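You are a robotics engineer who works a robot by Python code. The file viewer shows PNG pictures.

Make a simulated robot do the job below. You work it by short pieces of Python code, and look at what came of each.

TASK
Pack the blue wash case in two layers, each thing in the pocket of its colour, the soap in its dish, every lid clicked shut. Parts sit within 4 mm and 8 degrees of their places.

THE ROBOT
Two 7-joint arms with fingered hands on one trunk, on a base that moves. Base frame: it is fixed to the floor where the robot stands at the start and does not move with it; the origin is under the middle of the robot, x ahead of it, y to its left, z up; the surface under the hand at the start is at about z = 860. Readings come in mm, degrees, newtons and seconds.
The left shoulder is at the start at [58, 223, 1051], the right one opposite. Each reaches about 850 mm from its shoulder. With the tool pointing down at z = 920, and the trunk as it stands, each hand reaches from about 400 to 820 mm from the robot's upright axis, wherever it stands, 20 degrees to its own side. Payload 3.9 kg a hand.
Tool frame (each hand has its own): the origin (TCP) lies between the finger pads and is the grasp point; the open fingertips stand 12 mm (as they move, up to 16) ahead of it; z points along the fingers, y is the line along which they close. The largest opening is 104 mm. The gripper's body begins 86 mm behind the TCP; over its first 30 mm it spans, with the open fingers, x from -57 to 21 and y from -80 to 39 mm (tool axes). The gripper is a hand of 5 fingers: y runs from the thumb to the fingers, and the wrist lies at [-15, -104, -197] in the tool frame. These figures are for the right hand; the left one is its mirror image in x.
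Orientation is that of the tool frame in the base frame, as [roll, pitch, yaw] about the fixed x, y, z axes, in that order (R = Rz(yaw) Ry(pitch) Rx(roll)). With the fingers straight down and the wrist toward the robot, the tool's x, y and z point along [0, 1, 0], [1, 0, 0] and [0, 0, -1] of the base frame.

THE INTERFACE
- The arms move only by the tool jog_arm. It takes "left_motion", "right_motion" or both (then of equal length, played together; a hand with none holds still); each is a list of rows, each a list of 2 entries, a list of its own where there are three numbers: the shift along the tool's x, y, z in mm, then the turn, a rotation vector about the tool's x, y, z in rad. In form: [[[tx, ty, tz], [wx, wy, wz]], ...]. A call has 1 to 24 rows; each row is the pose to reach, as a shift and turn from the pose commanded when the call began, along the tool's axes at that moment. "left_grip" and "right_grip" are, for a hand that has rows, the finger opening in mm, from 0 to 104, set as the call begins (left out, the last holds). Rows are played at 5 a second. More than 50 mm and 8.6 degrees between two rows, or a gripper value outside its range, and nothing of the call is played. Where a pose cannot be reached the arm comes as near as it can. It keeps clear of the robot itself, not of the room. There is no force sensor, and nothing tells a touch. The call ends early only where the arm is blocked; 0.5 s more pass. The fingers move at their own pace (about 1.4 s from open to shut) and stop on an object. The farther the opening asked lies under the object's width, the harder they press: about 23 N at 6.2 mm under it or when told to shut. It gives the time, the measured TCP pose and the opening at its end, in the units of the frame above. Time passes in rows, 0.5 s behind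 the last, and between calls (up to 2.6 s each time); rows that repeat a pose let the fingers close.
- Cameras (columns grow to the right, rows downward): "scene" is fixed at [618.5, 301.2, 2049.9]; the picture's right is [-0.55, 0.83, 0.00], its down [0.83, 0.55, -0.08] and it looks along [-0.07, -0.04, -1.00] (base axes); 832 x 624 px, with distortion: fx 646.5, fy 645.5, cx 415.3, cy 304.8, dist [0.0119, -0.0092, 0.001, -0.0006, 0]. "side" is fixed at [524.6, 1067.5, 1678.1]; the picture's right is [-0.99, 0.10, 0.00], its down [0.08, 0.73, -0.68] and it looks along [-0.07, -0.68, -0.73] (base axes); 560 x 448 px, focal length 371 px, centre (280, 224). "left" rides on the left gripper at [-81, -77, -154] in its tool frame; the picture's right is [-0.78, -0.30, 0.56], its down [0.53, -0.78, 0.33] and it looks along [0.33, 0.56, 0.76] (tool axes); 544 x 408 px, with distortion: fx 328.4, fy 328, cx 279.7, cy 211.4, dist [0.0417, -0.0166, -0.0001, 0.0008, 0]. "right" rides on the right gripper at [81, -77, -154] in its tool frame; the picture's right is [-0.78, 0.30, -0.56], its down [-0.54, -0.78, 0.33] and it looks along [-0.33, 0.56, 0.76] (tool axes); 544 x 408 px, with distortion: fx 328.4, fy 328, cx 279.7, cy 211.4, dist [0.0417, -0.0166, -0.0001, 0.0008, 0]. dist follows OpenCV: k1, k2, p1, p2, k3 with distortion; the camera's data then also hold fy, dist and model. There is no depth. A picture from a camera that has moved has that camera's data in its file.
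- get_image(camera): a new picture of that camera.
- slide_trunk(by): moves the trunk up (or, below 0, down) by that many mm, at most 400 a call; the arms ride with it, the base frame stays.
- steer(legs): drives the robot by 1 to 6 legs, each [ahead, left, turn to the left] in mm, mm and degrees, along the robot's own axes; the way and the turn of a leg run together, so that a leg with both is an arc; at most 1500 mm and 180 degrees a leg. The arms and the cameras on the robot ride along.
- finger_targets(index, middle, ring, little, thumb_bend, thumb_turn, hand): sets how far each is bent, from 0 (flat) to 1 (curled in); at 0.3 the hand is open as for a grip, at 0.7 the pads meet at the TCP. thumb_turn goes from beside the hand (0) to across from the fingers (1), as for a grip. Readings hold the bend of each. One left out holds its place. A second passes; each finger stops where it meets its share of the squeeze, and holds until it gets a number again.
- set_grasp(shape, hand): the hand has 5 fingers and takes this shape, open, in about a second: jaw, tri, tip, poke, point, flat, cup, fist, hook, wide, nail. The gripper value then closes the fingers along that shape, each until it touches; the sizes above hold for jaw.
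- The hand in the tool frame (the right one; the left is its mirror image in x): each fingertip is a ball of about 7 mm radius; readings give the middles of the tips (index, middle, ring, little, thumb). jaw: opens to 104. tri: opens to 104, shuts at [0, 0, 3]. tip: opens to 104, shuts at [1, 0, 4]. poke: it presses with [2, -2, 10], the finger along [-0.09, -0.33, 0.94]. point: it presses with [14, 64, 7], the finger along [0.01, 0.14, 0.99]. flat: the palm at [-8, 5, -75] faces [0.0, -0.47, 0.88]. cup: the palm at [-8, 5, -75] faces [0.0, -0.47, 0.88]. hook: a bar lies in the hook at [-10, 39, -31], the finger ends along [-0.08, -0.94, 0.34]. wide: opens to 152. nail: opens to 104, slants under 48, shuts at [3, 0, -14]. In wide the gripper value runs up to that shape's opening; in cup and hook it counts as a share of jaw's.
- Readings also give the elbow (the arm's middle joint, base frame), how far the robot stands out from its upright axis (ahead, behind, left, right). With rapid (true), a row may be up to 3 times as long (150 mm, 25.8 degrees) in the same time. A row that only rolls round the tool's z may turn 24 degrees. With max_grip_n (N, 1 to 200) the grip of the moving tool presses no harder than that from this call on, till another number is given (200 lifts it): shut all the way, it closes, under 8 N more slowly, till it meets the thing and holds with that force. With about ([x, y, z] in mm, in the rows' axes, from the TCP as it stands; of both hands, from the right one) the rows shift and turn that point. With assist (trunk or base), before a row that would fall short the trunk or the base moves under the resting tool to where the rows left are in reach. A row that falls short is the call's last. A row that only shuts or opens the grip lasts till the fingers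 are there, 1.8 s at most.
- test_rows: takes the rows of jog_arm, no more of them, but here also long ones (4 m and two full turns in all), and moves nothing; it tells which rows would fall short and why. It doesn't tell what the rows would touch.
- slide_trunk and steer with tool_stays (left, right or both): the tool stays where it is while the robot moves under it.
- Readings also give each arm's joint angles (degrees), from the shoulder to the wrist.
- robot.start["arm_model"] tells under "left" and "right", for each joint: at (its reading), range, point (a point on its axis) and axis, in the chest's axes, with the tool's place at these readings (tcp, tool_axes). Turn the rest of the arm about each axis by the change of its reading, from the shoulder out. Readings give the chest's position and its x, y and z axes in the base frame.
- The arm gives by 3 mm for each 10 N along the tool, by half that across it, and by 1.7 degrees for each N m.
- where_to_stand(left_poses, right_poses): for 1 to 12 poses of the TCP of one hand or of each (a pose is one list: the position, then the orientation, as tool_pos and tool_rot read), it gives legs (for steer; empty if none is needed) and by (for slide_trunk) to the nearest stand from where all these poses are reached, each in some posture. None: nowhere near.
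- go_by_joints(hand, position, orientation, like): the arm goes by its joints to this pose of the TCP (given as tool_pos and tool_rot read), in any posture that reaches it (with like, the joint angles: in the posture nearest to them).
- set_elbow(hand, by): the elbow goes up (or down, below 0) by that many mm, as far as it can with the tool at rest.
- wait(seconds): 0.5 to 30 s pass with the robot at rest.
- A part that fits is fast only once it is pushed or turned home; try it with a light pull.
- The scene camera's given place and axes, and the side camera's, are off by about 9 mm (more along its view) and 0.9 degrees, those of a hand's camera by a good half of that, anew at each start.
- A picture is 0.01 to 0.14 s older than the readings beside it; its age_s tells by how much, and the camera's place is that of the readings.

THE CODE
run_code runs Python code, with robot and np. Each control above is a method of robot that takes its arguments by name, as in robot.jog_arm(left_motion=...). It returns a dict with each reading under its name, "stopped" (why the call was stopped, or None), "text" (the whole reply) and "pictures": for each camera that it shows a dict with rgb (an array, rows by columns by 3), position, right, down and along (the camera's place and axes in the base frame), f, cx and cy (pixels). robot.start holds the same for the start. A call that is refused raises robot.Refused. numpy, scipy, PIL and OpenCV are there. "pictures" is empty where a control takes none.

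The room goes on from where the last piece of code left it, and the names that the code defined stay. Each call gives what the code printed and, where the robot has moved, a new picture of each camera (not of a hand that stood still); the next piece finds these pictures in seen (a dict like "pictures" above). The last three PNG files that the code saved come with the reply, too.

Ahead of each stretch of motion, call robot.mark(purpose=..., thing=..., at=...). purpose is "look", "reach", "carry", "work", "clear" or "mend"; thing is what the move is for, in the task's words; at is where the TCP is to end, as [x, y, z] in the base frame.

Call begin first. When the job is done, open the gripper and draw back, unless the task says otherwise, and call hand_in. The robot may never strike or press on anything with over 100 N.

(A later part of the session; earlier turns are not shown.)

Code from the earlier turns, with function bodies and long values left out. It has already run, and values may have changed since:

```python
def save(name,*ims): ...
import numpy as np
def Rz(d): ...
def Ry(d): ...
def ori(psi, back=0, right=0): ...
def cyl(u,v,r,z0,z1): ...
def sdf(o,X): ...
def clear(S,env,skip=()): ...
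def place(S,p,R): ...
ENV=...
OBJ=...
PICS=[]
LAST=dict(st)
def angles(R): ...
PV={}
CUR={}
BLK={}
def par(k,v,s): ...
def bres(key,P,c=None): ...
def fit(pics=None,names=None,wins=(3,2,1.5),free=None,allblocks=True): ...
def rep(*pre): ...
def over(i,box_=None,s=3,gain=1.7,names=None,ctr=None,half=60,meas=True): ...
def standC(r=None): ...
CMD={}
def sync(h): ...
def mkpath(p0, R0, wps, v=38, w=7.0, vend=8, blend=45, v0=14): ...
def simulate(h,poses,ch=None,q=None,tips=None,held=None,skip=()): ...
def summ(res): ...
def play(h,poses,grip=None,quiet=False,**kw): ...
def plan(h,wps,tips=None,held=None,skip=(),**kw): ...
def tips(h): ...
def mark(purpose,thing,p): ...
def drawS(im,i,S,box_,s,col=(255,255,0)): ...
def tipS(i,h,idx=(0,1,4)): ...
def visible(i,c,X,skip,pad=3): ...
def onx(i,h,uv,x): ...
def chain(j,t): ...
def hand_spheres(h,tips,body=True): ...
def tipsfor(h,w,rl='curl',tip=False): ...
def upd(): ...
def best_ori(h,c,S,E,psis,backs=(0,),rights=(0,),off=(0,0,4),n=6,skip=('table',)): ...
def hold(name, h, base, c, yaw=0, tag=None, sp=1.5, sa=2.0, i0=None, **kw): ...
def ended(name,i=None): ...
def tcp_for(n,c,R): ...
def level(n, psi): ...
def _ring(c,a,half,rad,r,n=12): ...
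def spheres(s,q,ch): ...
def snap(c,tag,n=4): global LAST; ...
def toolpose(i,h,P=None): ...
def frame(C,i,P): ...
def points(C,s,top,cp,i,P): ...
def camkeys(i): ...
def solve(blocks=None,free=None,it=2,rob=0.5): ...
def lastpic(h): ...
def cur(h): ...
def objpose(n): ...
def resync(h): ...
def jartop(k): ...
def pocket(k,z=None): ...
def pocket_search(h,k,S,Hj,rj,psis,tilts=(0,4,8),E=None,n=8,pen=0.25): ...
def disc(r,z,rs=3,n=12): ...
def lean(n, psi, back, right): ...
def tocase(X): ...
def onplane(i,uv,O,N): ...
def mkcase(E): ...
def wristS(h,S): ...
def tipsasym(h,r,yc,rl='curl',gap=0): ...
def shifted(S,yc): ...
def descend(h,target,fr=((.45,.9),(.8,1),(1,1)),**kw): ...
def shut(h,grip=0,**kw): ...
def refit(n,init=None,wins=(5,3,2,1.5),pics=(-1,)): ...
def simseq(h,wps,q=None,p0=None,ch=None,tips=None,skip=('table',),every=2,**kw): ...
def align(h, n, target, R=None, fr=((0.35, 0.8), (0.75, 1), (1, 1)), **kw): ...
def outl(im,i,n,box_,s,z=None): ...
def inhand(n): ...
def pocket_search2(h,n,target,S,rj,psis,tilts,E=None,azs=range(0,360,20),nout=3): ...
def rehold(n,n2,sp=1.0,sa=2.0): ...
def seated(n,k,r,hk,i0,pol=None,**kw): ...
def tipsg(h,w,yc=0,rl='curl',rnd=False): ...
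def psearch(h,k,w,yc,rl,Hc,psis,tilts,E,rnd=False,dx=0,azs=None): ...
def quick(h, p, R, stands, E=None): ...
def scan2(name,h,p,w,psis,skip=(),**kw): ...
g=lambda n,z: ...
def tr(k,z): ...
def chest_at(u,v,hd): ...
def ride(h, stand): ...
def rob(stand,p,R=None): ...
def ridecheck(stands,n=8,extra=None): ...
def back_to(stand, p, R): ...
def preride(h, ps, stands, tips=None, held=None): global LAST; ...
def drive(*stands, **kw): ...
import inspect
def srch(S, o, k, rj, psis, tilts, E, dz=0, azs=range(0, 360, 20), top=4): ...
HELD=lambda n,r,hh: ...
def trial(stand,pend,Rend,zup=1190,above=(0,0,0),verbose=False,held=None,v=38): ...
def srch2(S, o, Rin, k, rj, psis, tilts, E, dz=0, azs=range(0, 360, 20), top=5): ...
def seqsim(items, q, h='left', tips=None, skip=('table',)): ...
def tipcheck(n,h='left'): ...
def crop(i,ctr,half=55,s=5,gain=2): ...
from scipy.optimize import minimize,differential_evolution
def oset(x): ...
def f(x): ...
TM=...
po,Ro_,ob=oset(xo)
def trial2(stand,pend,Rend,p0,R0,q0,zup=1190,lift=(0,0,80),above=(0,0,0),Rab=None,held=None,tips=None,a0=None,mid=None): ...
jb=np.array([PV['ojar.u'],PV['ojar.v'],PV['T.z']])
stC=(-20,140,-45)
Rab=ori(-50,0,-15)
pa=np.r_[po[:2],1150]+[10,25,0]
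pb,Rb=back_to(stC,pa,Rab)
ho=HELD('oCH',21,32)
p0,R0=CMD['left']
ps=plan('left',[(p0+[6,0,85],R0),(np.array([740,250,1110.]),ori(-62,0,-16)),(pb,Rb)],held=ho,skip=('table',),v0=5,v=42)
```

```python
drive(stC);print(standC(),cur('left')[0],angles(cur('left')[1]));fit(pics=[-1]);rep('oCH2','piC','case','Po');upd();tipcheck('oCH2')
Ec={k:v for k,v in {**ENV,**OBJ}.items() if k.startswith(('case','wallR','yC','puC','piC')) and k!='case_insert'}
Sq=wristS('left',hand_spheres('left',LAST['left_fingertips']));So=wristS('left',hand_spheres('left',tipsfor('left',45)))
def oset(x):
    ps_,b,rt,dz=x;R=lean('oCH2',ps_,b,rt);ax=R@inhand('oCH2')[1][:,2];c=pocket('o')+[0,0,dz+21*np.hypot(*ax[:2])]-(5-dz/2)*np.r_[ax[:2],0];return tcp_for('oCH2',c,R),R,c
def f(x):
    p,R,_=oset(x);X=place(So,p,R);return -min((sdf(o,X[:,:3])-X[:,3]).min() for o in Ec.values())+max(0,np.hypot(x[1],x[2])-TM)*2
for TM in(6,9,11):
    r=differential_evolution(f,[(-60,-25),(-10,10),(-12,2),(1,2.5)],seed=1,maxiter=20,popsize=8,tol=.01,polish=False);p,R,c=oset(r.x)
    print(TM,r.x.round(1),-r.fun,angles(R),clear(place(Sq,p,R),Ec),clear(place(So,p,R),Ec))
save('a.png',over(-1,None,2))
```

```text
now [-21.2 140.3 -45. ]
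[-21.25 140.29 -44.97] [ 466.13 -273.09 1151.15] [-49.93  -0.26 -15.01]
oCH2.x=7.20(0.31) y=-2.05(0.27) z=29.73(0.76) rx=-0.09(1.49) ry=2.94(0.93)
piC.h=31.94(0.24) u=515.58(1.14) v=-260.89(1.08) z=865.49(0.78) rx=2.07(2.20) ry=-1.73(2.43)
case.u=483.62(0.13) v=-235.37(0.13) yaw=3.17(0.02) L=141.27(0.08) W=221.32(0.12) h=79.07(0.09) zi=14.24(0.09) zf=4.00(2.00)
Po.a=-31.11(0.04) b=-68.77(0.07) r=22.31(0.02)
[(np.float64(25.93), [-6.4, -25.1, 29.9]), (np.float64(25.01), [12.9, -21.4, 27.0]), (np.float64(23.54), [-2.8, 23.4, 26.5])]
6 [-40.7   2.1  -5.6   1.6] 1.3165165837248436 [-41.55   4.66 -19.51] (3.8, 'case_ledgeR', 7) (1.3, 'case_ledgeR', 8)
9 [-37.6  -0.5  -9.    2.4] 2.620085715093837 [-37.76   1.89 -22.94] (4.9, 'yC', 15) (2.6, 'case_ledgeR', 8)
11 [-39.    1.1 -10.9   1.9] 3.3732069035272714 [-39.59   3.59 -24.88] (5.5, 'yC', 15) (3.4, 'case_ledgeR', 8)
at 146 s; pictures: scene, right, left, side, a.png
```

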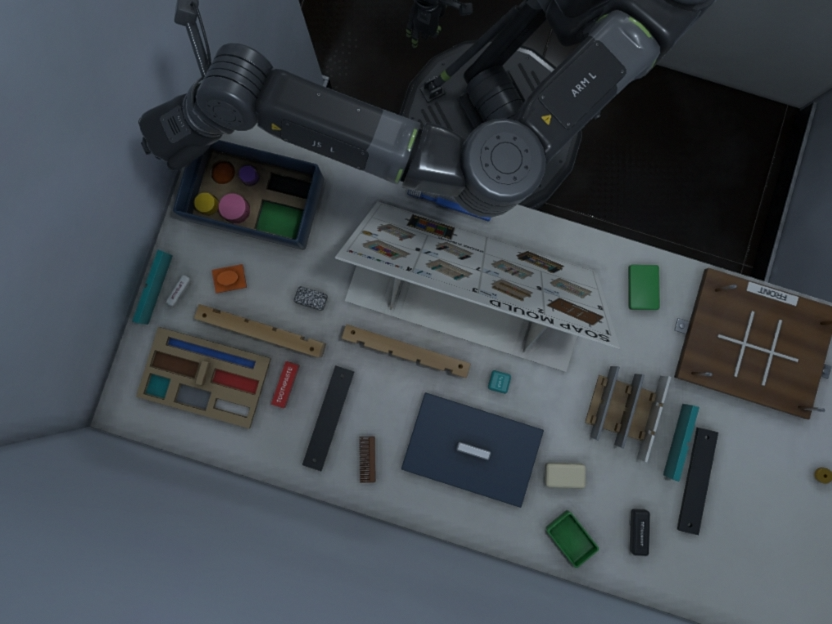

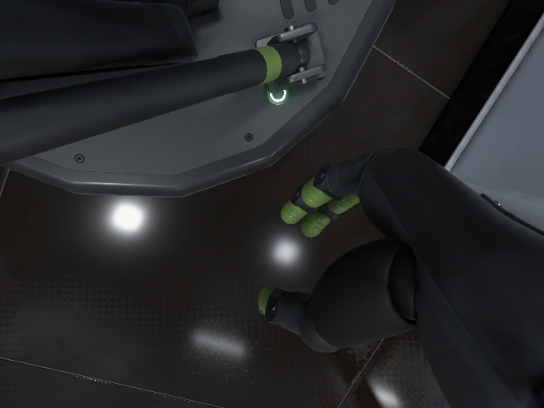

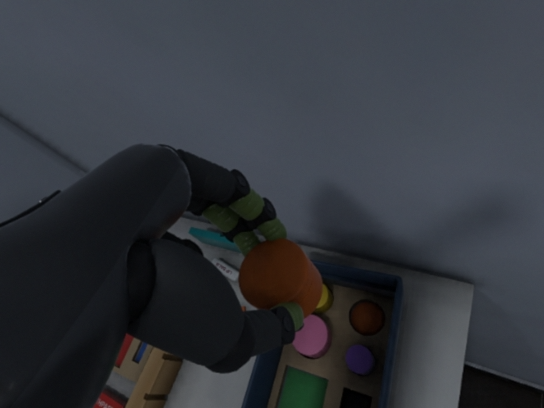

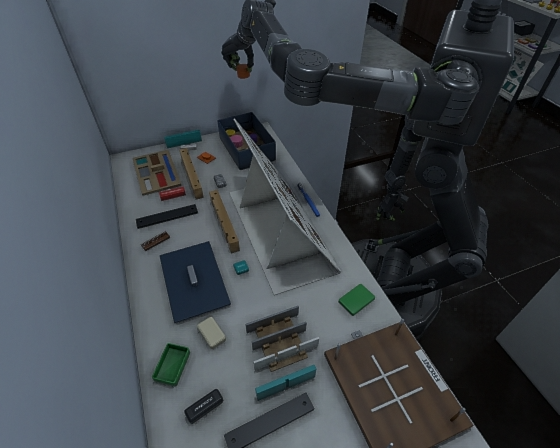

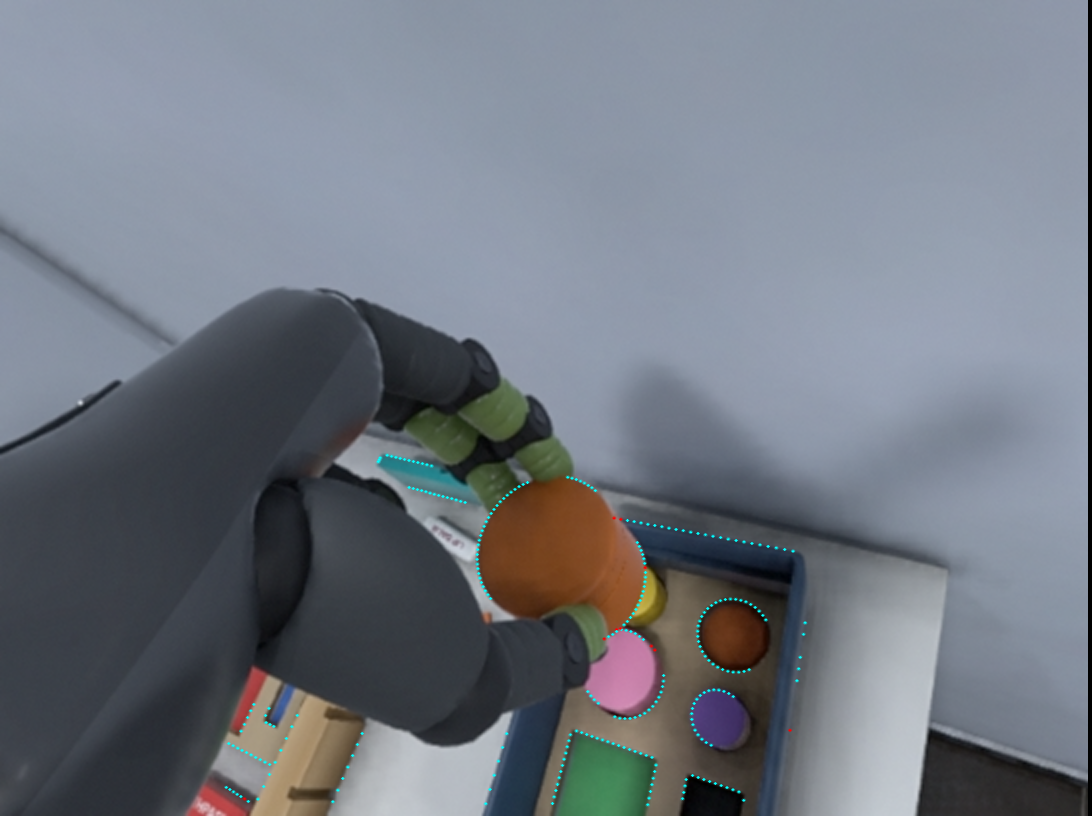

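```python
xo=np.array([-38.5,0.8,-9.6,2.0]);po,Ro_,co=oset(xo);ho=HELD('oCH2',21,32);print(po,angles(Ro_))
for z in(70,50,35,25,15,5,0):
    r=simulate('left',[(po+[0,0,z]+np.array([.05,.06,0])*max(0,z-10),Ro_)],held=ho,skip=('case_insert','table'))[0];print(z,r['hand'],r['held'],r['arm'])
ps=plan('left',[(po+[6,7,125],Ro_),(po+[.8,1,25],Ro_)],held=ho,vend=6,skip=('table',))
play('left',ps)
p_=snap('left','o_case');fit(pics=[-1]);rep('oCH2','piC','Po');tipcheck('oCH2')
po,Ro_,co=oset(xo);c,Ro=objpose('oCH2');print(tocase(c),tocase(co),Ro[:,2])
save('a.png',over(-1,(200,150,460,408),4,gain=2.2))
```

```text
[ 459.59 -302.41  899.91] [-39.02   3.27 -23.54]
70 (27.8, 'case_near', 45) (18.5, 'case_near', 5) (85.1, 'board_g05', 25)
50 (15.7, 'case_near', 45) (16.6, 'case_near', 5) (80.4, 'board_g05', 25)
35 (10.1, 'case_near', 43) (14.9, 'case_ledgeR', 8) (78.3, 'board_g05', 25)
25 (8.1, 'case_near', 43) (13.1, 'case_ledgeR', 8) (75.6, 'board', 28)
15 (7.6, 'case_near', 43) (12.6, 'case_ledgeR', 8) (72.9, 'board', 28)
5 (6.8, 'case_ledgeR', 8) (12.3, 'case_ledgeR', 8) (70.1, 'board', 28)
0 (5.6, 'yC', 15) (12.3, 'case_ledgeR', 8) (68.6, 'board', 28)
rows 10 ikerr 0.0 margin 41 arm (75.7, 'board', 9) hand (8.2, 'case_near', 9) held (13.2, 'case_ledgeR', 9) other 336 qend [ 74  18 -94  63  47 -38  81]
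left p [ 461.2 -301.3  923.4] ang [-39.    3.4 -23.5] w 30.7 q [ 74  18 -93  64  46 -39  82] elb [ 420.  138. 1170.] clr (76.3, 'board', 28)
   lag [ 0.82  0.11 -1.51] [-0.04 -0.12  0.07]
oCH2.x=7.06(0.29) y=-2.25(0.27) z=29.81(0.71) rx=0.43(1.38) ry=3.06(0.87)
piC.h=31.93(0.24) u=515.61(1.14) v=-260.82(1.08) z=865.39(0.77) rx=2.08(2.20) ry=-1.72(2.43)
Po.a=-31.12(0.04) b=-68.70(0.06) r=22.28(0.02)
[(np.float64(25.3), [-5.8, -24.6, 30.3]), (np.float64(24.18), [11.1, -21.5, 26.3]), (np.float64(23.6), [-2.7, 23.4, 26.3])]
[[-30.11 -68.45  34.35]] [[-31.61 -69.26   9.51]] [0.1  0.14 0.99]
at 148 s; pictures: scene, left, side, a.png
```

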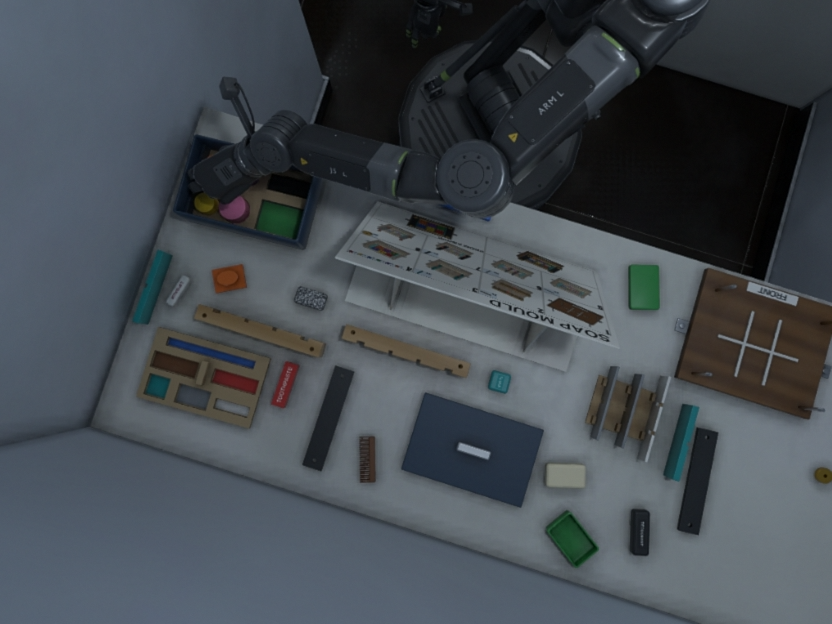

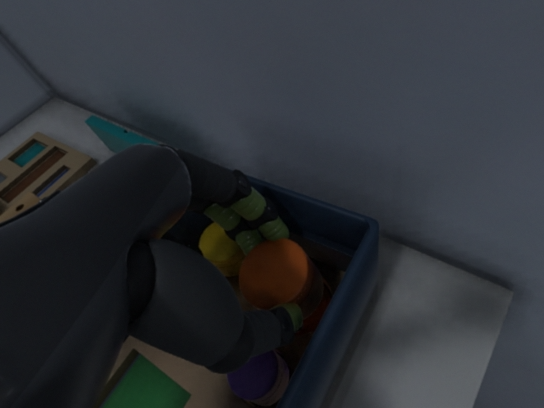

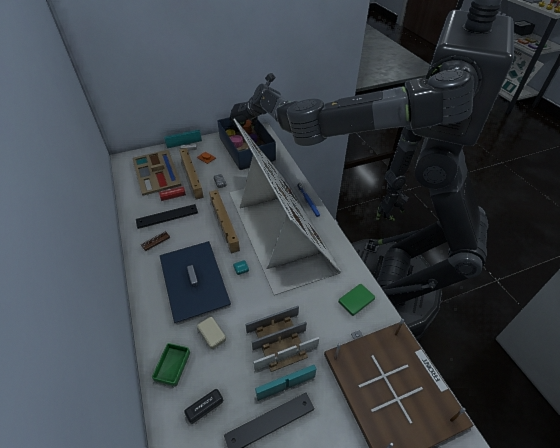

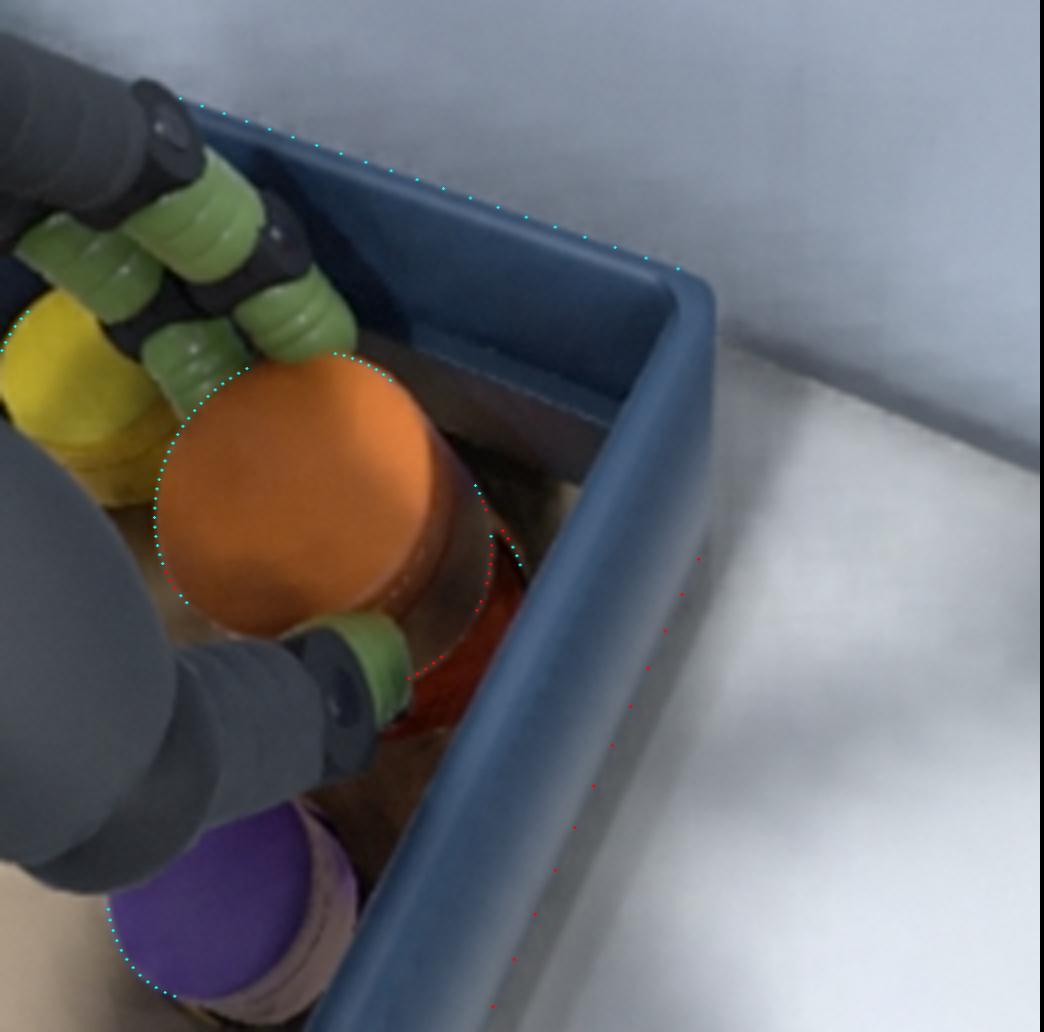

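```python
i=len(PICS)-1;BLK.pop((i,'oCH2'),None);solve();rehold('oCH2','oCH3',sp=2,sa=6);CUR['oCH3']['pad']=0.5
refit('oCH3',wins=(5,4,3,2,1.5));tipcheck('oCH3');tips('left');c,Ro=objpose('oCH3');print(tocase(c),Ro[:,2])
print([(n,len(B['s']),np.round(np.median(bres((i,n),PV)),2)) for (j,n),B in BLK.items() if j==i]);print([round(PV[k],2) for k in camkeys(i)])
im=over(i,(200,190,400,408),5,gain=2.6)
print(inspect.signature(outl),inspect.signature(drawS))
save('a.png',im,over(i,(200,190,400,408),5,gain=3,names=[]))
```

```text
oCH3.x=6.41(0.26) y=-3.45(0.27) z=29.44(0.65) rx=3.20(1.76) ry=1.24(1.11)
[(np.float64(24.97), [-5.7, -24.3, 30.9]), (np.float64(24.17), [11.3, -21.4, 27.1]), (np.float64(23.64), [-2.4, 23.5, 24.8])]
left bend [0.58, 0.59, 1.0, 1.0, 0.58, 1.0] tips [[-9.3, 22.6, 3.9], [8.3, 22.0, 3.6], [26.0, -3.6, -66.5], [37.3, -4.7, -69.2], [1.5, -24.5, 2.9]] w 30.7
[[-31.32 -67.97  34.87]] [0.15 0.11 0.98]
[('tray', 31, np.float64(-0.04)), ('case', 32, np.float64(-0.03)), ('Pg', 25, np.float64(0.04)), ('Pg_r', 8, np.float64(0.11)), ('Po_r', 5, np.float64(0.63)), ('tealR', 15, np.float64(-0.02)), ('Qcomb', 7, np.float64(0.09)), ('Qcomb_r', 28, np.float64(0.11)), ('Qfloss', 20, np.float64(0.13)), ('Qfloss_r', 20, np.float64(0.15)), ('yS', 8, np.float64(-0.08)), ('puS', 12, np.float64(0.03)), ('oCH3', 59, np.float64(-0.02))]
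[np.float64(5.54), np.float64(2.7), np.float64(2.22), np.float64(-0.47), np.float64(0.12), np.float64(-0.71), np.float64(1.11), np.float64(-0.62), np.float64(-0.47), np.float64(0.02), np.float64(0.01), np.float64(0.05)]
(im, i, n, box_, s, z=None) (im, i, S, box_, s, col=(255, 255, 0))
at 148 s; pictures: none, as the robot has not moved
```

```python
save('b.png',over(i,(220,200,380,408),5,gain=2.6))
```

```text
at 148 s; pictures: b.png
```

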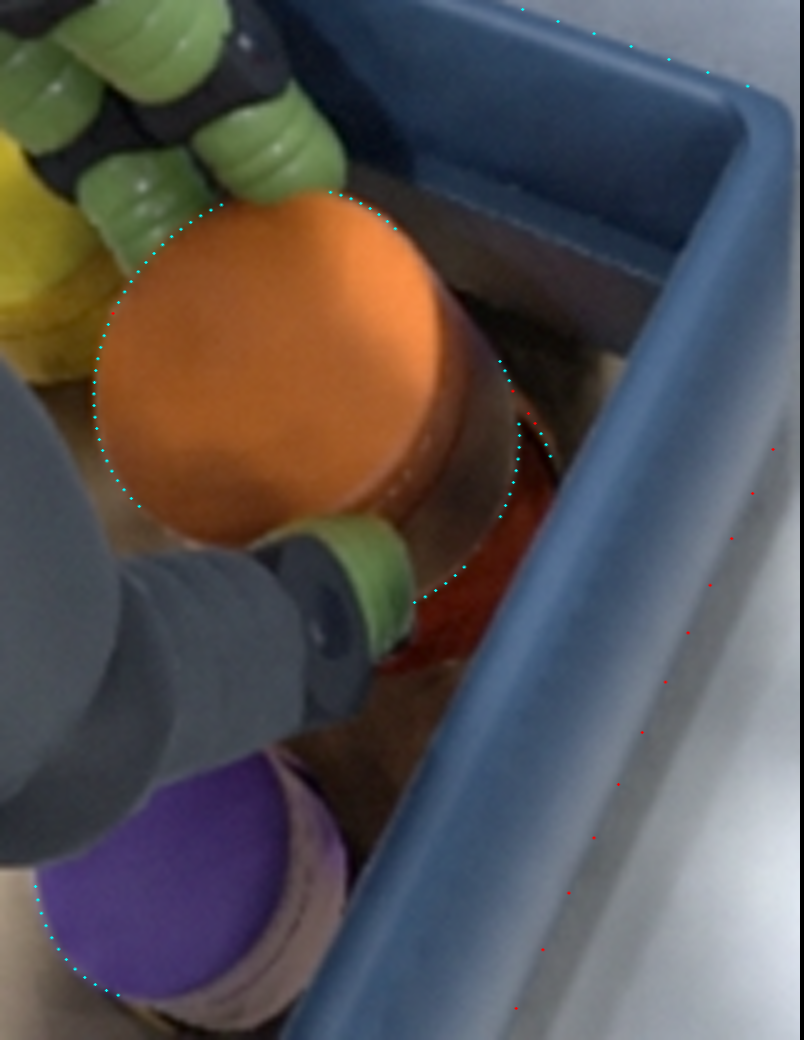

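```python
Sq=wristS('left',hand_spheres('left',LAST['left_fingertips']))
def oset(x):
    ps_,b,rt,dz=x;R=lean('oCH3',ps_,b,rt);ax=R@inhand('oCH3')[1][:,2];c=pocket('o')+[0,0,dz+21*np.hypot(*ax[:2])]-3.5*np.r_[ax[:2],0];return tcp_for('oCH3',c,R),R,c
TM=10;r=differential_evolution(f,[(-48,-30),(-6,8),(-12,-4),(1.5,2.0)],seed=1,maxiter=20,popsize=8,tol=.01,polish=False);xo=r.x;po,Ro_,co=oset(xo)
print(xo.round(1),-r.fun,angles(Ro_),clear(place(Sq,po,Ro_),Ec),clear(place(So,po,Ro_),Ec))
align('left','oCH3',co,Ro_,fr=((.35,.8),(.67,1),(.88,1),(1,1)));tips('left')
p_=snap('left','o_in');rehold('oCH3','oCH4',sp=2,sa=5);fit(pics=[-1],names=[n for n in CUR if 'H' not in n]);refit('oCH4',wins=(4,3,2,1.5));tipcheck('oCH4')
c,Ro=objpose('oCH4');print(tocase(c),tocase(co),Ro[:,2])
save('b.png',over(-1,(220,180,400,408),4,gain=2.6))
```

```text
[-43.4   3.2  -9.5   1.7] 3.2118592224038673 [-44.88   9.3  -22.61] (4.8, 'puC', 44) (3.2, 'case_near', 43)
d [ -2.31  -0.02 -25.41] [-2.93 -4.77 -3.61]
left p [ 458.2 -301.4  899.4] ang [-45.    9.5 -22.6] w 30.5 q [ 70  18 -93  64  35 -33  85] elb [ 416.  142. 1150.] clr (62.2, 'case_near', 41)
   lag [ 0.1   0.07 -0.11] [-0.21 -0.11  0.06]
left bend [0.58, 0.59, 1.0, 1.0, 0.57, 1.0] tips [[-9.3, 22.6, 3.9], [8.3, 22.0, 3.6], [26.0, -3.6, -66.5], [37.3, -4.7, -69.2], [0.1, -24.6, 3.1]] w 30.5
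oCH4.x=6.18(0.62) y=-3.26(0.60) z=28.53(0.69) rx=-2.85(1.92) ry=-2.27(1.55)
[(np.float64(26.08), [-4.5, -25.7, 28.9]), (np.float64(25.67), [12.3, -22.6, 24.6]), (np.float64(22.46), [-2.9, 22.3, 25.2])]
[[-31.32 -69.48  10.87]] [[-31.51 -69.3    9.39]] [0.01 0.17 0.98]
at 150 s; pictures: scene, left, side, b.png
```

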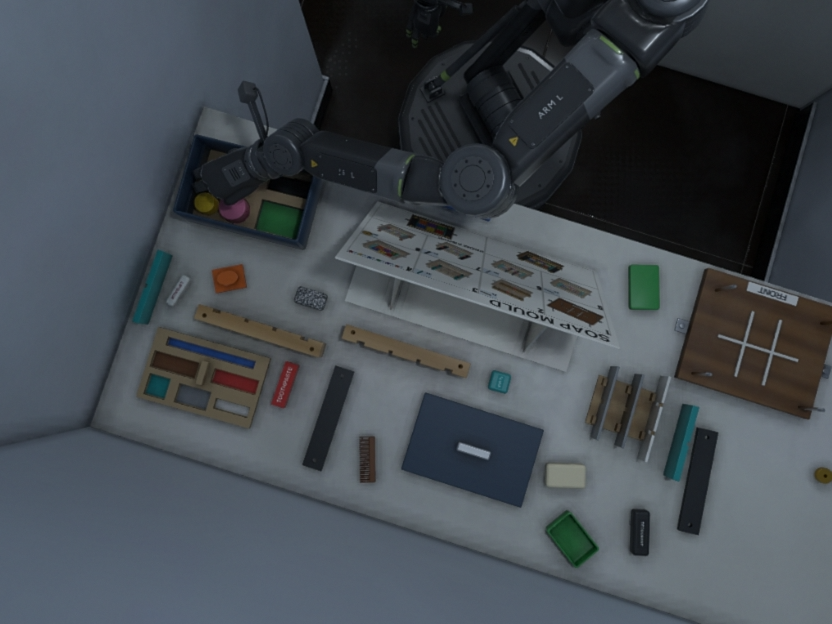

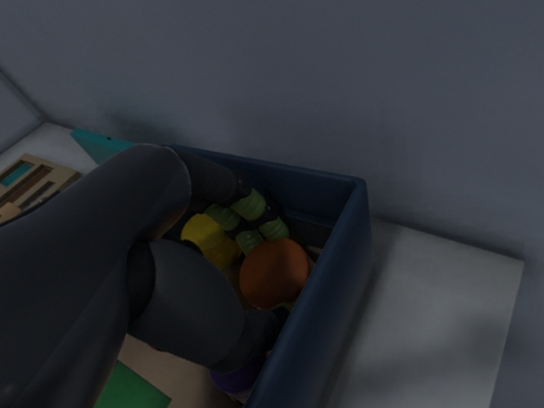

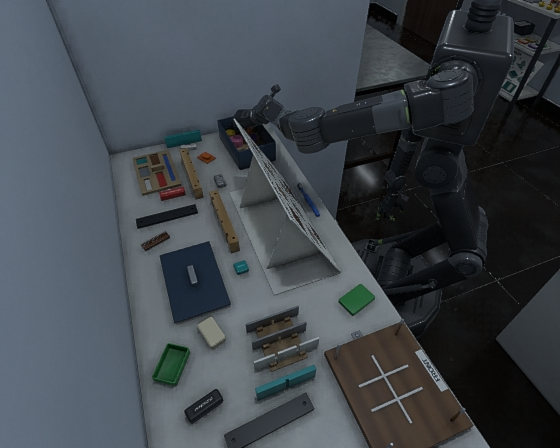

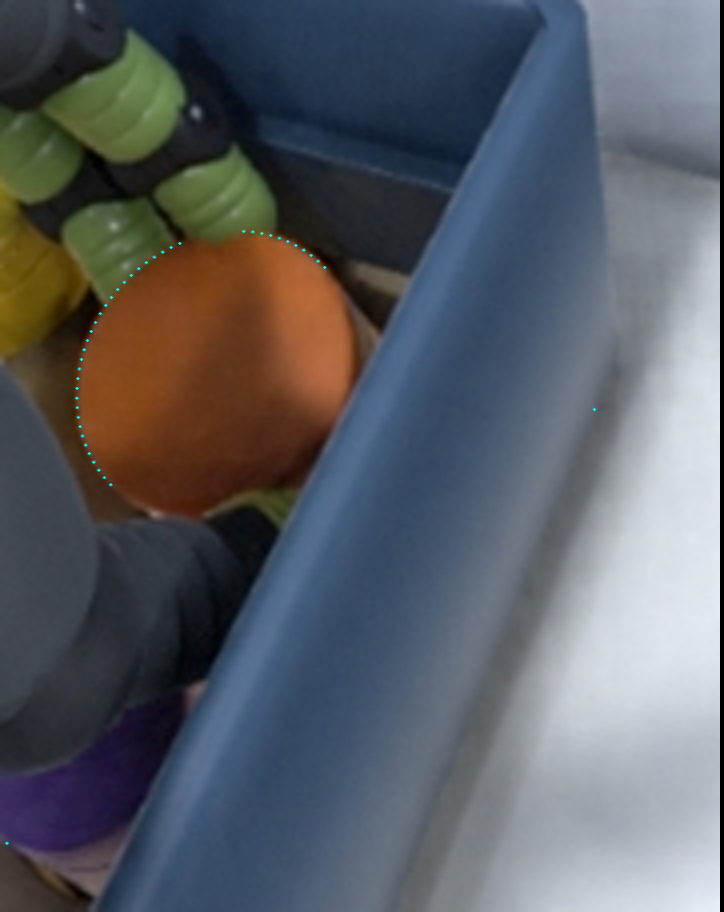

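```python
ended('oCH4',len(PICS));OBJ['oC']=cyl(*pocket('o')[:2],20.9,PV['T.z']+5,PV['T.z']+37);rep('trim','soap','dish','glid');print(CUR['trim'])
pc,Rc=cur('left');T45=tipsfor('left',45)
for z in(-1,5,15,25,35,50,70):
    X=place(So,pc+[0,0,z]+np.array([.08,.12,0])*max(0,z-8),Rc);print(z,clear(X,Ec),clear(X,{'o':OBJ['oC']}))
pt=np.array([PV['trim.u'],PV['trim.v'],PV['T.z']+18]);Rt=ori(PV['trim.yaw']-90,-4,0)
q0=np.array(LAST['left_joint angles'])
out=[trial2((u,v,hd),pt,Rt,pc,Rc,q0,Rab=ori(-55,0,-5),above=(-60,-30,0),tips=T45) for u in(140,200,250) for v in(360,440,520,600) for hd in(-15,-30,-45,-60)]
out.sort(key=lambda r:-min(r['arm1'],r['arm2'],3*r['m'],r['hand1']*1.5)+10*r['e'])
for r in out[:14]:print(r)
```

```text
trim.u=850.09(0.20) v=594.37(0.17) yaw=13.68(0.17) L=76.04(0.21) W=28.36(0.14) h=20.55(0.29)
soap.u=794.35(0.24) v=442.42(0.24) yaw=15.51(0.53) L=38.86(0.31) W=66.76(0.52) h=20.96(0.38)
dish.u=898.07(0.18) v=483.04(0.16) yaw=-34.61(0.13) L=56.35(0.13) W=83.38(0.17) h=14.64(0.29)
glid.u=430.01(0.16) v=487.58(0.16) yaw=16.08(0.11) L=82.12(0.15) W=54.31(0.19) h=11.82(0.73) rho=4.98(1.08) z0=-3.43(0.78)
{'u': 'trim.u', 'v': 'trim.v', 'yaw': 'trim.yaw', 'L': 'trim.L', 'W': 'trim.W', 'z0': 'T.z', 'z1': ('T.z', 'trim.h'), 'rho': 3, 'cr': 6, 'own': ('trim',), 'lw': 1}
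-1 (3.0, 'case_ledgeR', 8) (2.7, 'o', 45)
5 (3.3, 'case_near', 43) (2.7, 'o', 45)
15 (3.9, 'case_near', 43) (7.1, 'o', 45)
25 (4.8, 'case_near', 43) (15.4, 'o', 45)
35 (6.2, 'case_near', 43) (24.7, 'o', 45)
50 (11.7, 'case_near', 45) (39.2, 'o', 45)
70 (23.8, 'case_near', 45) (58.9, 'o', 45)
{'stand': (200, 440, -15), 'pb': [552.0, -47.0, 1190.0], 'psi': -85, 'e': 0.0, 'm': 39, 'arm1': 68.0, 'arm2': 71.6, 'hand1': 47.4, 'hand2': 57.4, 'q': [70, 37, -86, 41, 118, -58, -71]}
{'stand': (200, 520, -15), 'pb': [512.0, -116.0, 1190.0], 'psi': -85, 'e': 0.0, 'm': 39, 'arm1': 67.8, 'arm2': 69.2, 'hand1': 52.4, 'hand2': 57.4, 'q': [71, 29, -85, 41, 113, -55, -63]}
{'stand': (200, 600, -15), 'pb': [472.0, -185.0, 1190.0], 'psi': -85, 'e': 0.0, 'm': 31, 'arm1': 67.8, 'arm2': 68.0, 'hand1': 54.3, 'hand2': 57.4, 'q': [71, 18, -84, 33, 109, -55, -59]}
{'stand': (250, 440, -15), 'pb': [509.0, -22.0, 1190.0], 'psi': -85, 'e': 0.0, 'm': 42, 'arm1': 67.8, 'arm2': 68.8, 'hand1': 47.5, 'hand2': 57.4, 'q': [71, 48, -91, 64, 115, -50, -60]}
{'stand': (250, 520, -15), 'pb': [469.0, -91.0, 1190.0], 'psi': -85, 'e': 0.0, 'm': 42, 'arm1': 68.0, 'arm2': 66.9, 'hand1': 52.6, 'hand2': 57.4, 'q': [71, 40, -91, 64, 109, -48, -50]}
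{'stand': (200, 600, -30), 'pb': [540.0, -46.0, 1190.0], 'psi': -70, 'e': 0.0, 'm': 42, 'arm1': 68.0, 'arm2': 66.2, 'hand1': 53.4, 'hand2': 57.4, 'q': [71, 47, -91, 62, 110, -44, -45]}
{'stand': (250, 600, -15), 'pb': [429.0, -160.0, 1190.0], 'psi': -85, 'e': 0.0, 'm': 42, 'arm1': 67.9, 'arm2': 66.0, 'hand1': 53.2, 'hand2': 57.4, 'q': [72, 29, -90, 59, 104, -47, -42]}
{'stand': (250, 520, -30), 'pb': [512.0, 44.0, 1190.0], 'psi': -70, 'e': 0.0, 'm': 36, 'arm1': 68.0, 'arm2': 66.1, 'hand1': 43.1, 'hand2': 57.4, 'q': [73, 64, -99, 81, 111, -38, -44]}
{'stand': (140, 600, -30), 'pb': [598.0, -62.0, 1190.0], 'psi': -70, 'e': 0.0, 'm': 29, 'arm1': 68.1, 'arm2': 68.9, 'hand1': 42.2, 'hand2': 57.4, 'q': [70, 34, -83, 31, 116, -55, -63]}
{'stand': (250, 600, -30), 'pb': [491.0, -34.0, 1190.0], 'psi': -70, 'e': 0.0, 'm': 41, 'arm1': 68.0, 'arm2': 51.7, 'hand1': 51.7, 'hand2': 57.4, 'q': [73, 54, -97, 78, 102, -38, -32]}
{'stand': (250, 360, -15), 'pb': [549.0, 48.0, 1190.0], 'psi': -85, 'e': 0.0, 'm': 41, 'arm1': 68.0, 'arm2': 72.4, 'hand1': 32.5, 'hand2': 57.4, 'q': [70, 54, -92, 60, 123, -54, -72]}
{'stand': (200, 520, -30), 'pb': [560.0, 31.0, 1190.0], 'psi': -70, 'e': 0.0, 'm': 42, 'arm1': 67.9, 'arm2': 67.5, 'hand1': 28.4, 'hand2': 57.4, 'q': [71, 57, -93, 65, 117, -44, -54]}
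{'stand': (250, 600, -45), 'pb': [519.0, 105.0, 1190.0], 'psi': -55, 'e': 0.0, 'm': 28, 'arm1': 68.1, 'arm2': 46.0, 'hand1': 27.8, 'hand2': 57.4, 'q': [77, 76, -108, 91, 102, -29, -27]}
{'stand': (250, 520, -60), 'pb': [489.0, 323.0, 1190.0], 'psi': -40, 'e': 0.0, 'm': 11, 'arm1': 66.6, 'arm2': 66.0, 'hand1': 23.2, 'hand2': 57.4, 'q': [112, 118, -133, 99, 98, -42, -42]}
at 150 s; pictures: none, as the robot has not moved
```

```python
stT=(200,470,-18);pa=np.r_[pt[:2],1190]+[-60,-30,0];pb,Rb=back_to(stT,pa,ori(-45,0,-5));print(pb,angles(Rb))
p0,R0=CMD['left'];p1=p0+[0,0,-1.2]
ps=[(p1,R0)]*3+mkpath(p1,R0,[(p1+[7,11,100],R0),(pb,Rb)],v0=8,blend=35,v=42)
r=simulate('left',ps,tips=T45,skip=('table','oC'));summ(r);print([x['hand'][:2] for x in r[:8]])
preride('left',ps,[stT])
mark('clear','orange jar',pb)
play('left',ps,grip=45);tips('left')
p_=snap('left','o_done');fit(pics=[-1])
p_=snap('scene','o_done');seated('oS','o','olid.r','oC.h',len(PICS)-1);fit(pics=[-1]);rep('oS','piC','case');print(pocket('o'))
save('a.png',over(-1,(165,120,335,260),6,gain=2))
```

```text
[ 547.6   -43.12 1190.  ] [-71.97  -0.    -5.  ]
rows 17 ikerr 0.0 margin 41 arm (60.4, 'case_near', 0) hand (2.4, 'case_near', 0) held (999, '', 0) other 336 qend [105  58 -89  89  99 -66   7]
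[(2.4, 'case_near'), (2.4, 'case_near'), (2.4, 'case_near'), (2.9, 'case_near'), (4.5, 'case_near'), (16.0, 'case_near'), (47.5, 'case_near'), (76.6, 'case_near')]
ride [(52.8, 'board', 45, np.float64(0.12))]
left p [ 547.6  -42.9 1188.7] ang [-71.9  -0.1  -5. ] w 44.7 q [103  57 -87  90  97 -67   8] elb [ 467.  348. 1309.] clr (141.5, 'board', 23)
   lag [-0.01  0.22 -1.3 ] [0.09 0.03 0.06]
left bend [0.52, 0.53, 0.95, 0.96, 0.53, 1.0] tips [[-8.5, 30.1, 3.5], [8.5, 30.0, 4.3], [24.6, -6.9, -55.4], [36.1, -8.5, -62.2], [-0.7, -31.4, 2.7]] w 44.7
oS.u=456.88(1.28) v=-305.50(1.39) z=863.34(2.67) rx=-1.79(2.95) ry=0.43(2.69)
piC.h=31.93(0.24) u=516.16(0.70) v=-261.36(0.87) z=865.73(0.60) rx=0.85(1.75) ry=-2.78(1.53)
case.u=483.68(0.13) v=-235.30(0.13) yaw=3.18(0.02) L=141.20(0.08) W=221.34(0.11) h=79.07(0.08) zi=14.25(0.08) zf=4.00(2.00)
[ 456.33 -305.68  864.06]
at 154 s; pictures: scene, left, side, a.png
```

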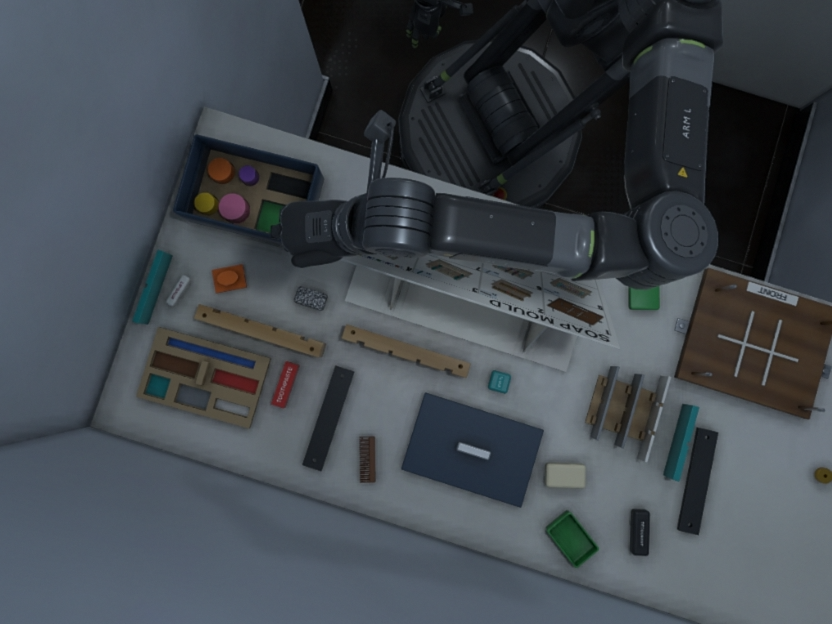

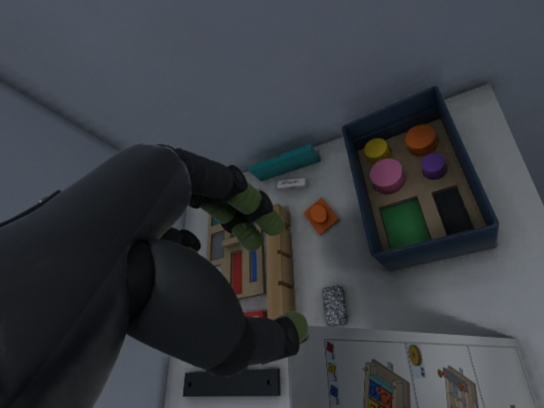

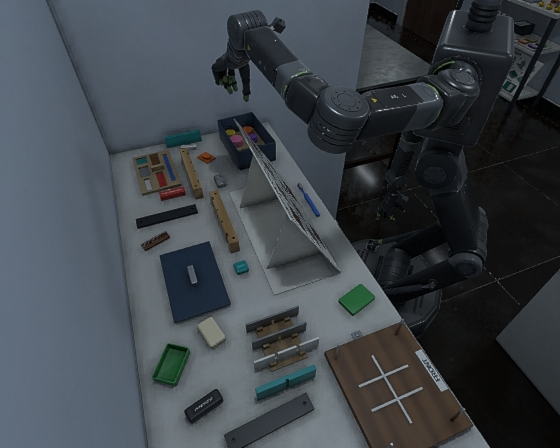

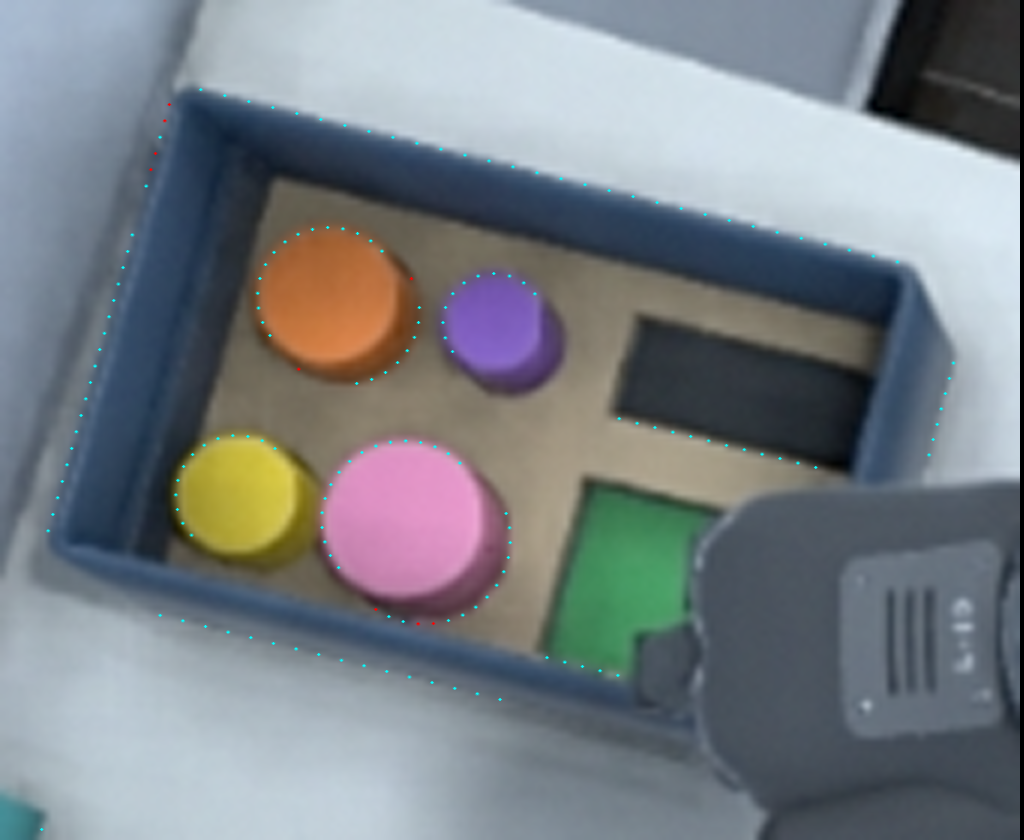

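```python
CUR['oS']['t']=(len(PICS)-2,1e9);fit(pics=[-2,-1]);rep('oS','piC','yS','puS','Pk','Pg');upd()
Ec={k:v for k,v in {**ENV,**OBJ}.items() if k.startswith(('case','wallR','yC','puC','piC','oC'))}
print(ENV['case_insert'],ENV['case_near'])
def tipsyc(w,yc,rl='curl'):
    T=tipsg('left',w,yc,rl);T[0,1]=T[1,1]=yc+w/2+5.6;T[4,1]=yc-w/2-5.3;return T
def boxpose(k,W,tilt,dz,da=0):
    # long thing along b, rolled forward by tilt (far edge low); returns bottom centre and rotation
    Rb_=Rz(PV['case.yaw'])@Ry(tilt);c=pocket(k,PV['T.z']+5.2+dz+W/2*abs(np.sin(np.radians(tilt))))+Rz(PV['case.yaw'])@[da,0,0];return c,Rb_
for yc in(0,-12):
  S=wristS('left',hand_spheres('left',tipsyc(28.4,yc)))
  for inl,hg in((0,14),(6,14),(10,13.5)):
    row=[]
    for tilt,dz in((0,3),(5,3),(8,3),(11,3),(14,4)):
        c,Rb_=boxpose('k',28.4,tilt,dz);R=Rb_@ori(0,-inl,0);p=c+Rb_@[0,0,hg]-R@[0,yc,3.5];cl=clear(place(S,p,R),Ec);ci=clear(place(S,p,R),Ec,('case_insert',));row.append((tilt,cl[0],cl[1][5:],ci[0],ci[2]))
    print(yc,inl,row)
```

```text
oS.u=457.21(0.93) v=-305.83(1.18) z=864.87(0.80) rx=-3.60(2.21) ry=0.26(1.97)
piC.h=31.93(0.24) u=516.15(0.70) v=-261.35(0.87) z=865.73(0.60) rx=0.87(1.75) ry=-2.77(1.53)
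yS.u=522.60(0.29) v=-310.38(0.30) z=865.50(0.25) rx=0.74(0.62) ry=-0.45(0.56)
puS.u=450.67(0.24) v=-255.80(0.28) z=864.90(0.42) rx=-1.71(0.51) ry=-0.56(0.44)
Pk.a=-36.12(0.03) b=56.09(0.06) L=33.05(0.03) W=81.03(0.06)
Pg.a=27.90(0.03) b=56.25(0.13) L=57.14(0.04) W=85.38(0.24)
('box', array([ 483.68, -235.29,  867.07]), array([ 66.5, 106.5,   7. ]), array([[ 1.  , -0.06,  0.  ],
       [ 0.06,  1.  ,  0.  ],
       [ 0.  ,  0.  ,  1.  ]])) ('box', array([ 415.29, -239.09,  899.32]), array([  2.2 , 110.7 ,  39.25]), array([[ 1.  , -0.06,  0.  ],
       [ 0.06,  1.  ,  0.  ],
       [ 0.  ,  0.  ,  1.  ]]))
0 0 [(0, -11.2, 'near', -11.2, 42), (5, -10.6, 'near', -10.6, 40), (8, -6.6, 'near', -6.6, 40), (11, -3.0, 'near', -3.0, 41), (14, -0.9, 'left', -0.9, 30)]
0 6 [(0, -11.3, 'near', -11.3, 40), (5, -4.5, 'near', -4.5, 41), (8, -2.1, 'insert', -1.3, 29), (11, -2.5, 'insert', -1.9, 29), (14, -2.0, 'left', -2.0, 29)]
0 10 [(0, -7.2, 'near', -7.2, 40), (5, -3.6, 'insert', -2.0, 29), (8, -3.9, 'insert', -2.3, 29), (11, -4.3, 'insert', -2.3, 29), (14, -3.7, 'insert', -2.3, 29)]
-12 0 [(0, -10.5, 'near', -10.5, 40), (5, -4.3, 'near', -4.3, 40), (8, -1.5, 'near', -1.5, 43), (11, -1.3, 'left', -1.3, 29), (14, -1.7, 'left', -1.7, 29)]
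-12 6 [(0, -4.6, 'near', -4.6, 40), (5, -1.8, 'left', -1.8, 29), (8, -2.3, 'left', -2.3, 29), (11, -2.5, 'insert', -2.3, 29), (14, -2.3, 'left', -2.3, 29)]
-12 10 [(0, -3.1, 'insert', -2.7, 43), (5, -3.6, 'insert', -2.3, 29), (8, -3.9, 'insert', -2.3, 29), (11, -4.3, 'insert', -2.9, 28), (14, -3.7, 'insert', -3.5, 28)]
at 154 s; pictures: none, as the robot has not moved
```

```python
def mincl(S,p,R,E):
    X=place(S,p,R);return min((sdf(o,X[:,:3])-X[:,3]).min() for o in E.values())
def kset(x,yc,hg=14):
    inl,tilt,dz,db,rt,dps=x;c,Rb_=boxpose('k',28.4,tilt,dz,da=0.8);R=Rb_@ori(dps,-inl,rt);return c+Rb_@[0,db,hg]-R@[0,yc,3.5],R
for yc in(0,-10,-18):
  S=wristS('left',hand_spheres('left',tipsyc(28.4,yc)))
  for tm,im_,dzm in((10,4,4),(14,4,4.5),(14,8,5),(18,4,5)):
    r=differential_evolution(lambda x:-mincl(S,*kset(x,yc),Ec),[(-2,im_),(0,tm),(1,dzm),(-12,0),(-3,3),(-.1,.1)],seed=1,maxiter=15,popsize=6,tol=.01,polish=False)
    print(yc,r.x.round(1),clear(place(S,*kset(r.x,yc)),Ec))
print(hand_spheres('left',tipsyc(28.4,0))[36:46].round(1))
```

```text
0 [  3.5   9.9   4.  -11.3  -1.2  -0. ] (-0.6, 'case_near', 41)
0 [-0.2 14.   4.5 -9.7 -0.4 -0. ] (0.6, 'case_insert', 8)
0 [ 0.3 13.9  5.  -8.  -0.6  0.1] (1.0, 'case_near', 43)
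0 [-2.  15.9  5.  -9.4 -1.3 -0. ] (1.4, 'case_insert', 17)
-10 [ 1.2  9.8  4.  -6.3 -0.6  0.1] (0.3, 'case_insert', 8)
-10 [-2.  13.5  4.5 -7.5 -0.9  0.1] (1.3, 'case_insert', 17)
-10 [-1.7 13.6  5.  -3.8 -0.7 -0.1] (1.7, 'case_near', 43)
-10 [-1.8 13.8  5.  -7.6 -0.9  0. ] (1.8, 'case_insert', 17)
-18 [-2.   9.6  4.  -9.2 -0.5  0.1] (1.3, 'case_near', 43)
-18 [ -1.9  10.3   4.5 -10.6  -0.3  -0. ] (1.7, 'case_near', 43)
-18 [-2.  11.1  5.  -5.6 -0.4 -0. ] (2.2, 'case_near', 43)
-18 [ -2.   11.4   5.  -11.   -0.8  -0.1] (2.2, 'case_insert', 17)
[[ -5.  -27.  -90.   15. ]
 [ -4.5 -29.3 -79.8  14. ]
 [ -3.9 -31.6 -69.5  13. ]
 [ -3.4 -33.9 -59.3  12. ]
 [ -2.8 -36.2 -49.   11. ]
 [ -2.2 -34.  -37.4  10.3]
 [ -1.6 -31.7 -25.7   9.7]
 [ -1.  -29.4 -13.7   9. ]
 [ -0.5 -24.5  -5.3   8.4]
 [ -0.  -19.5   3.    7.8]]
at 154 s; pictures: none, as the robot has not moved
```

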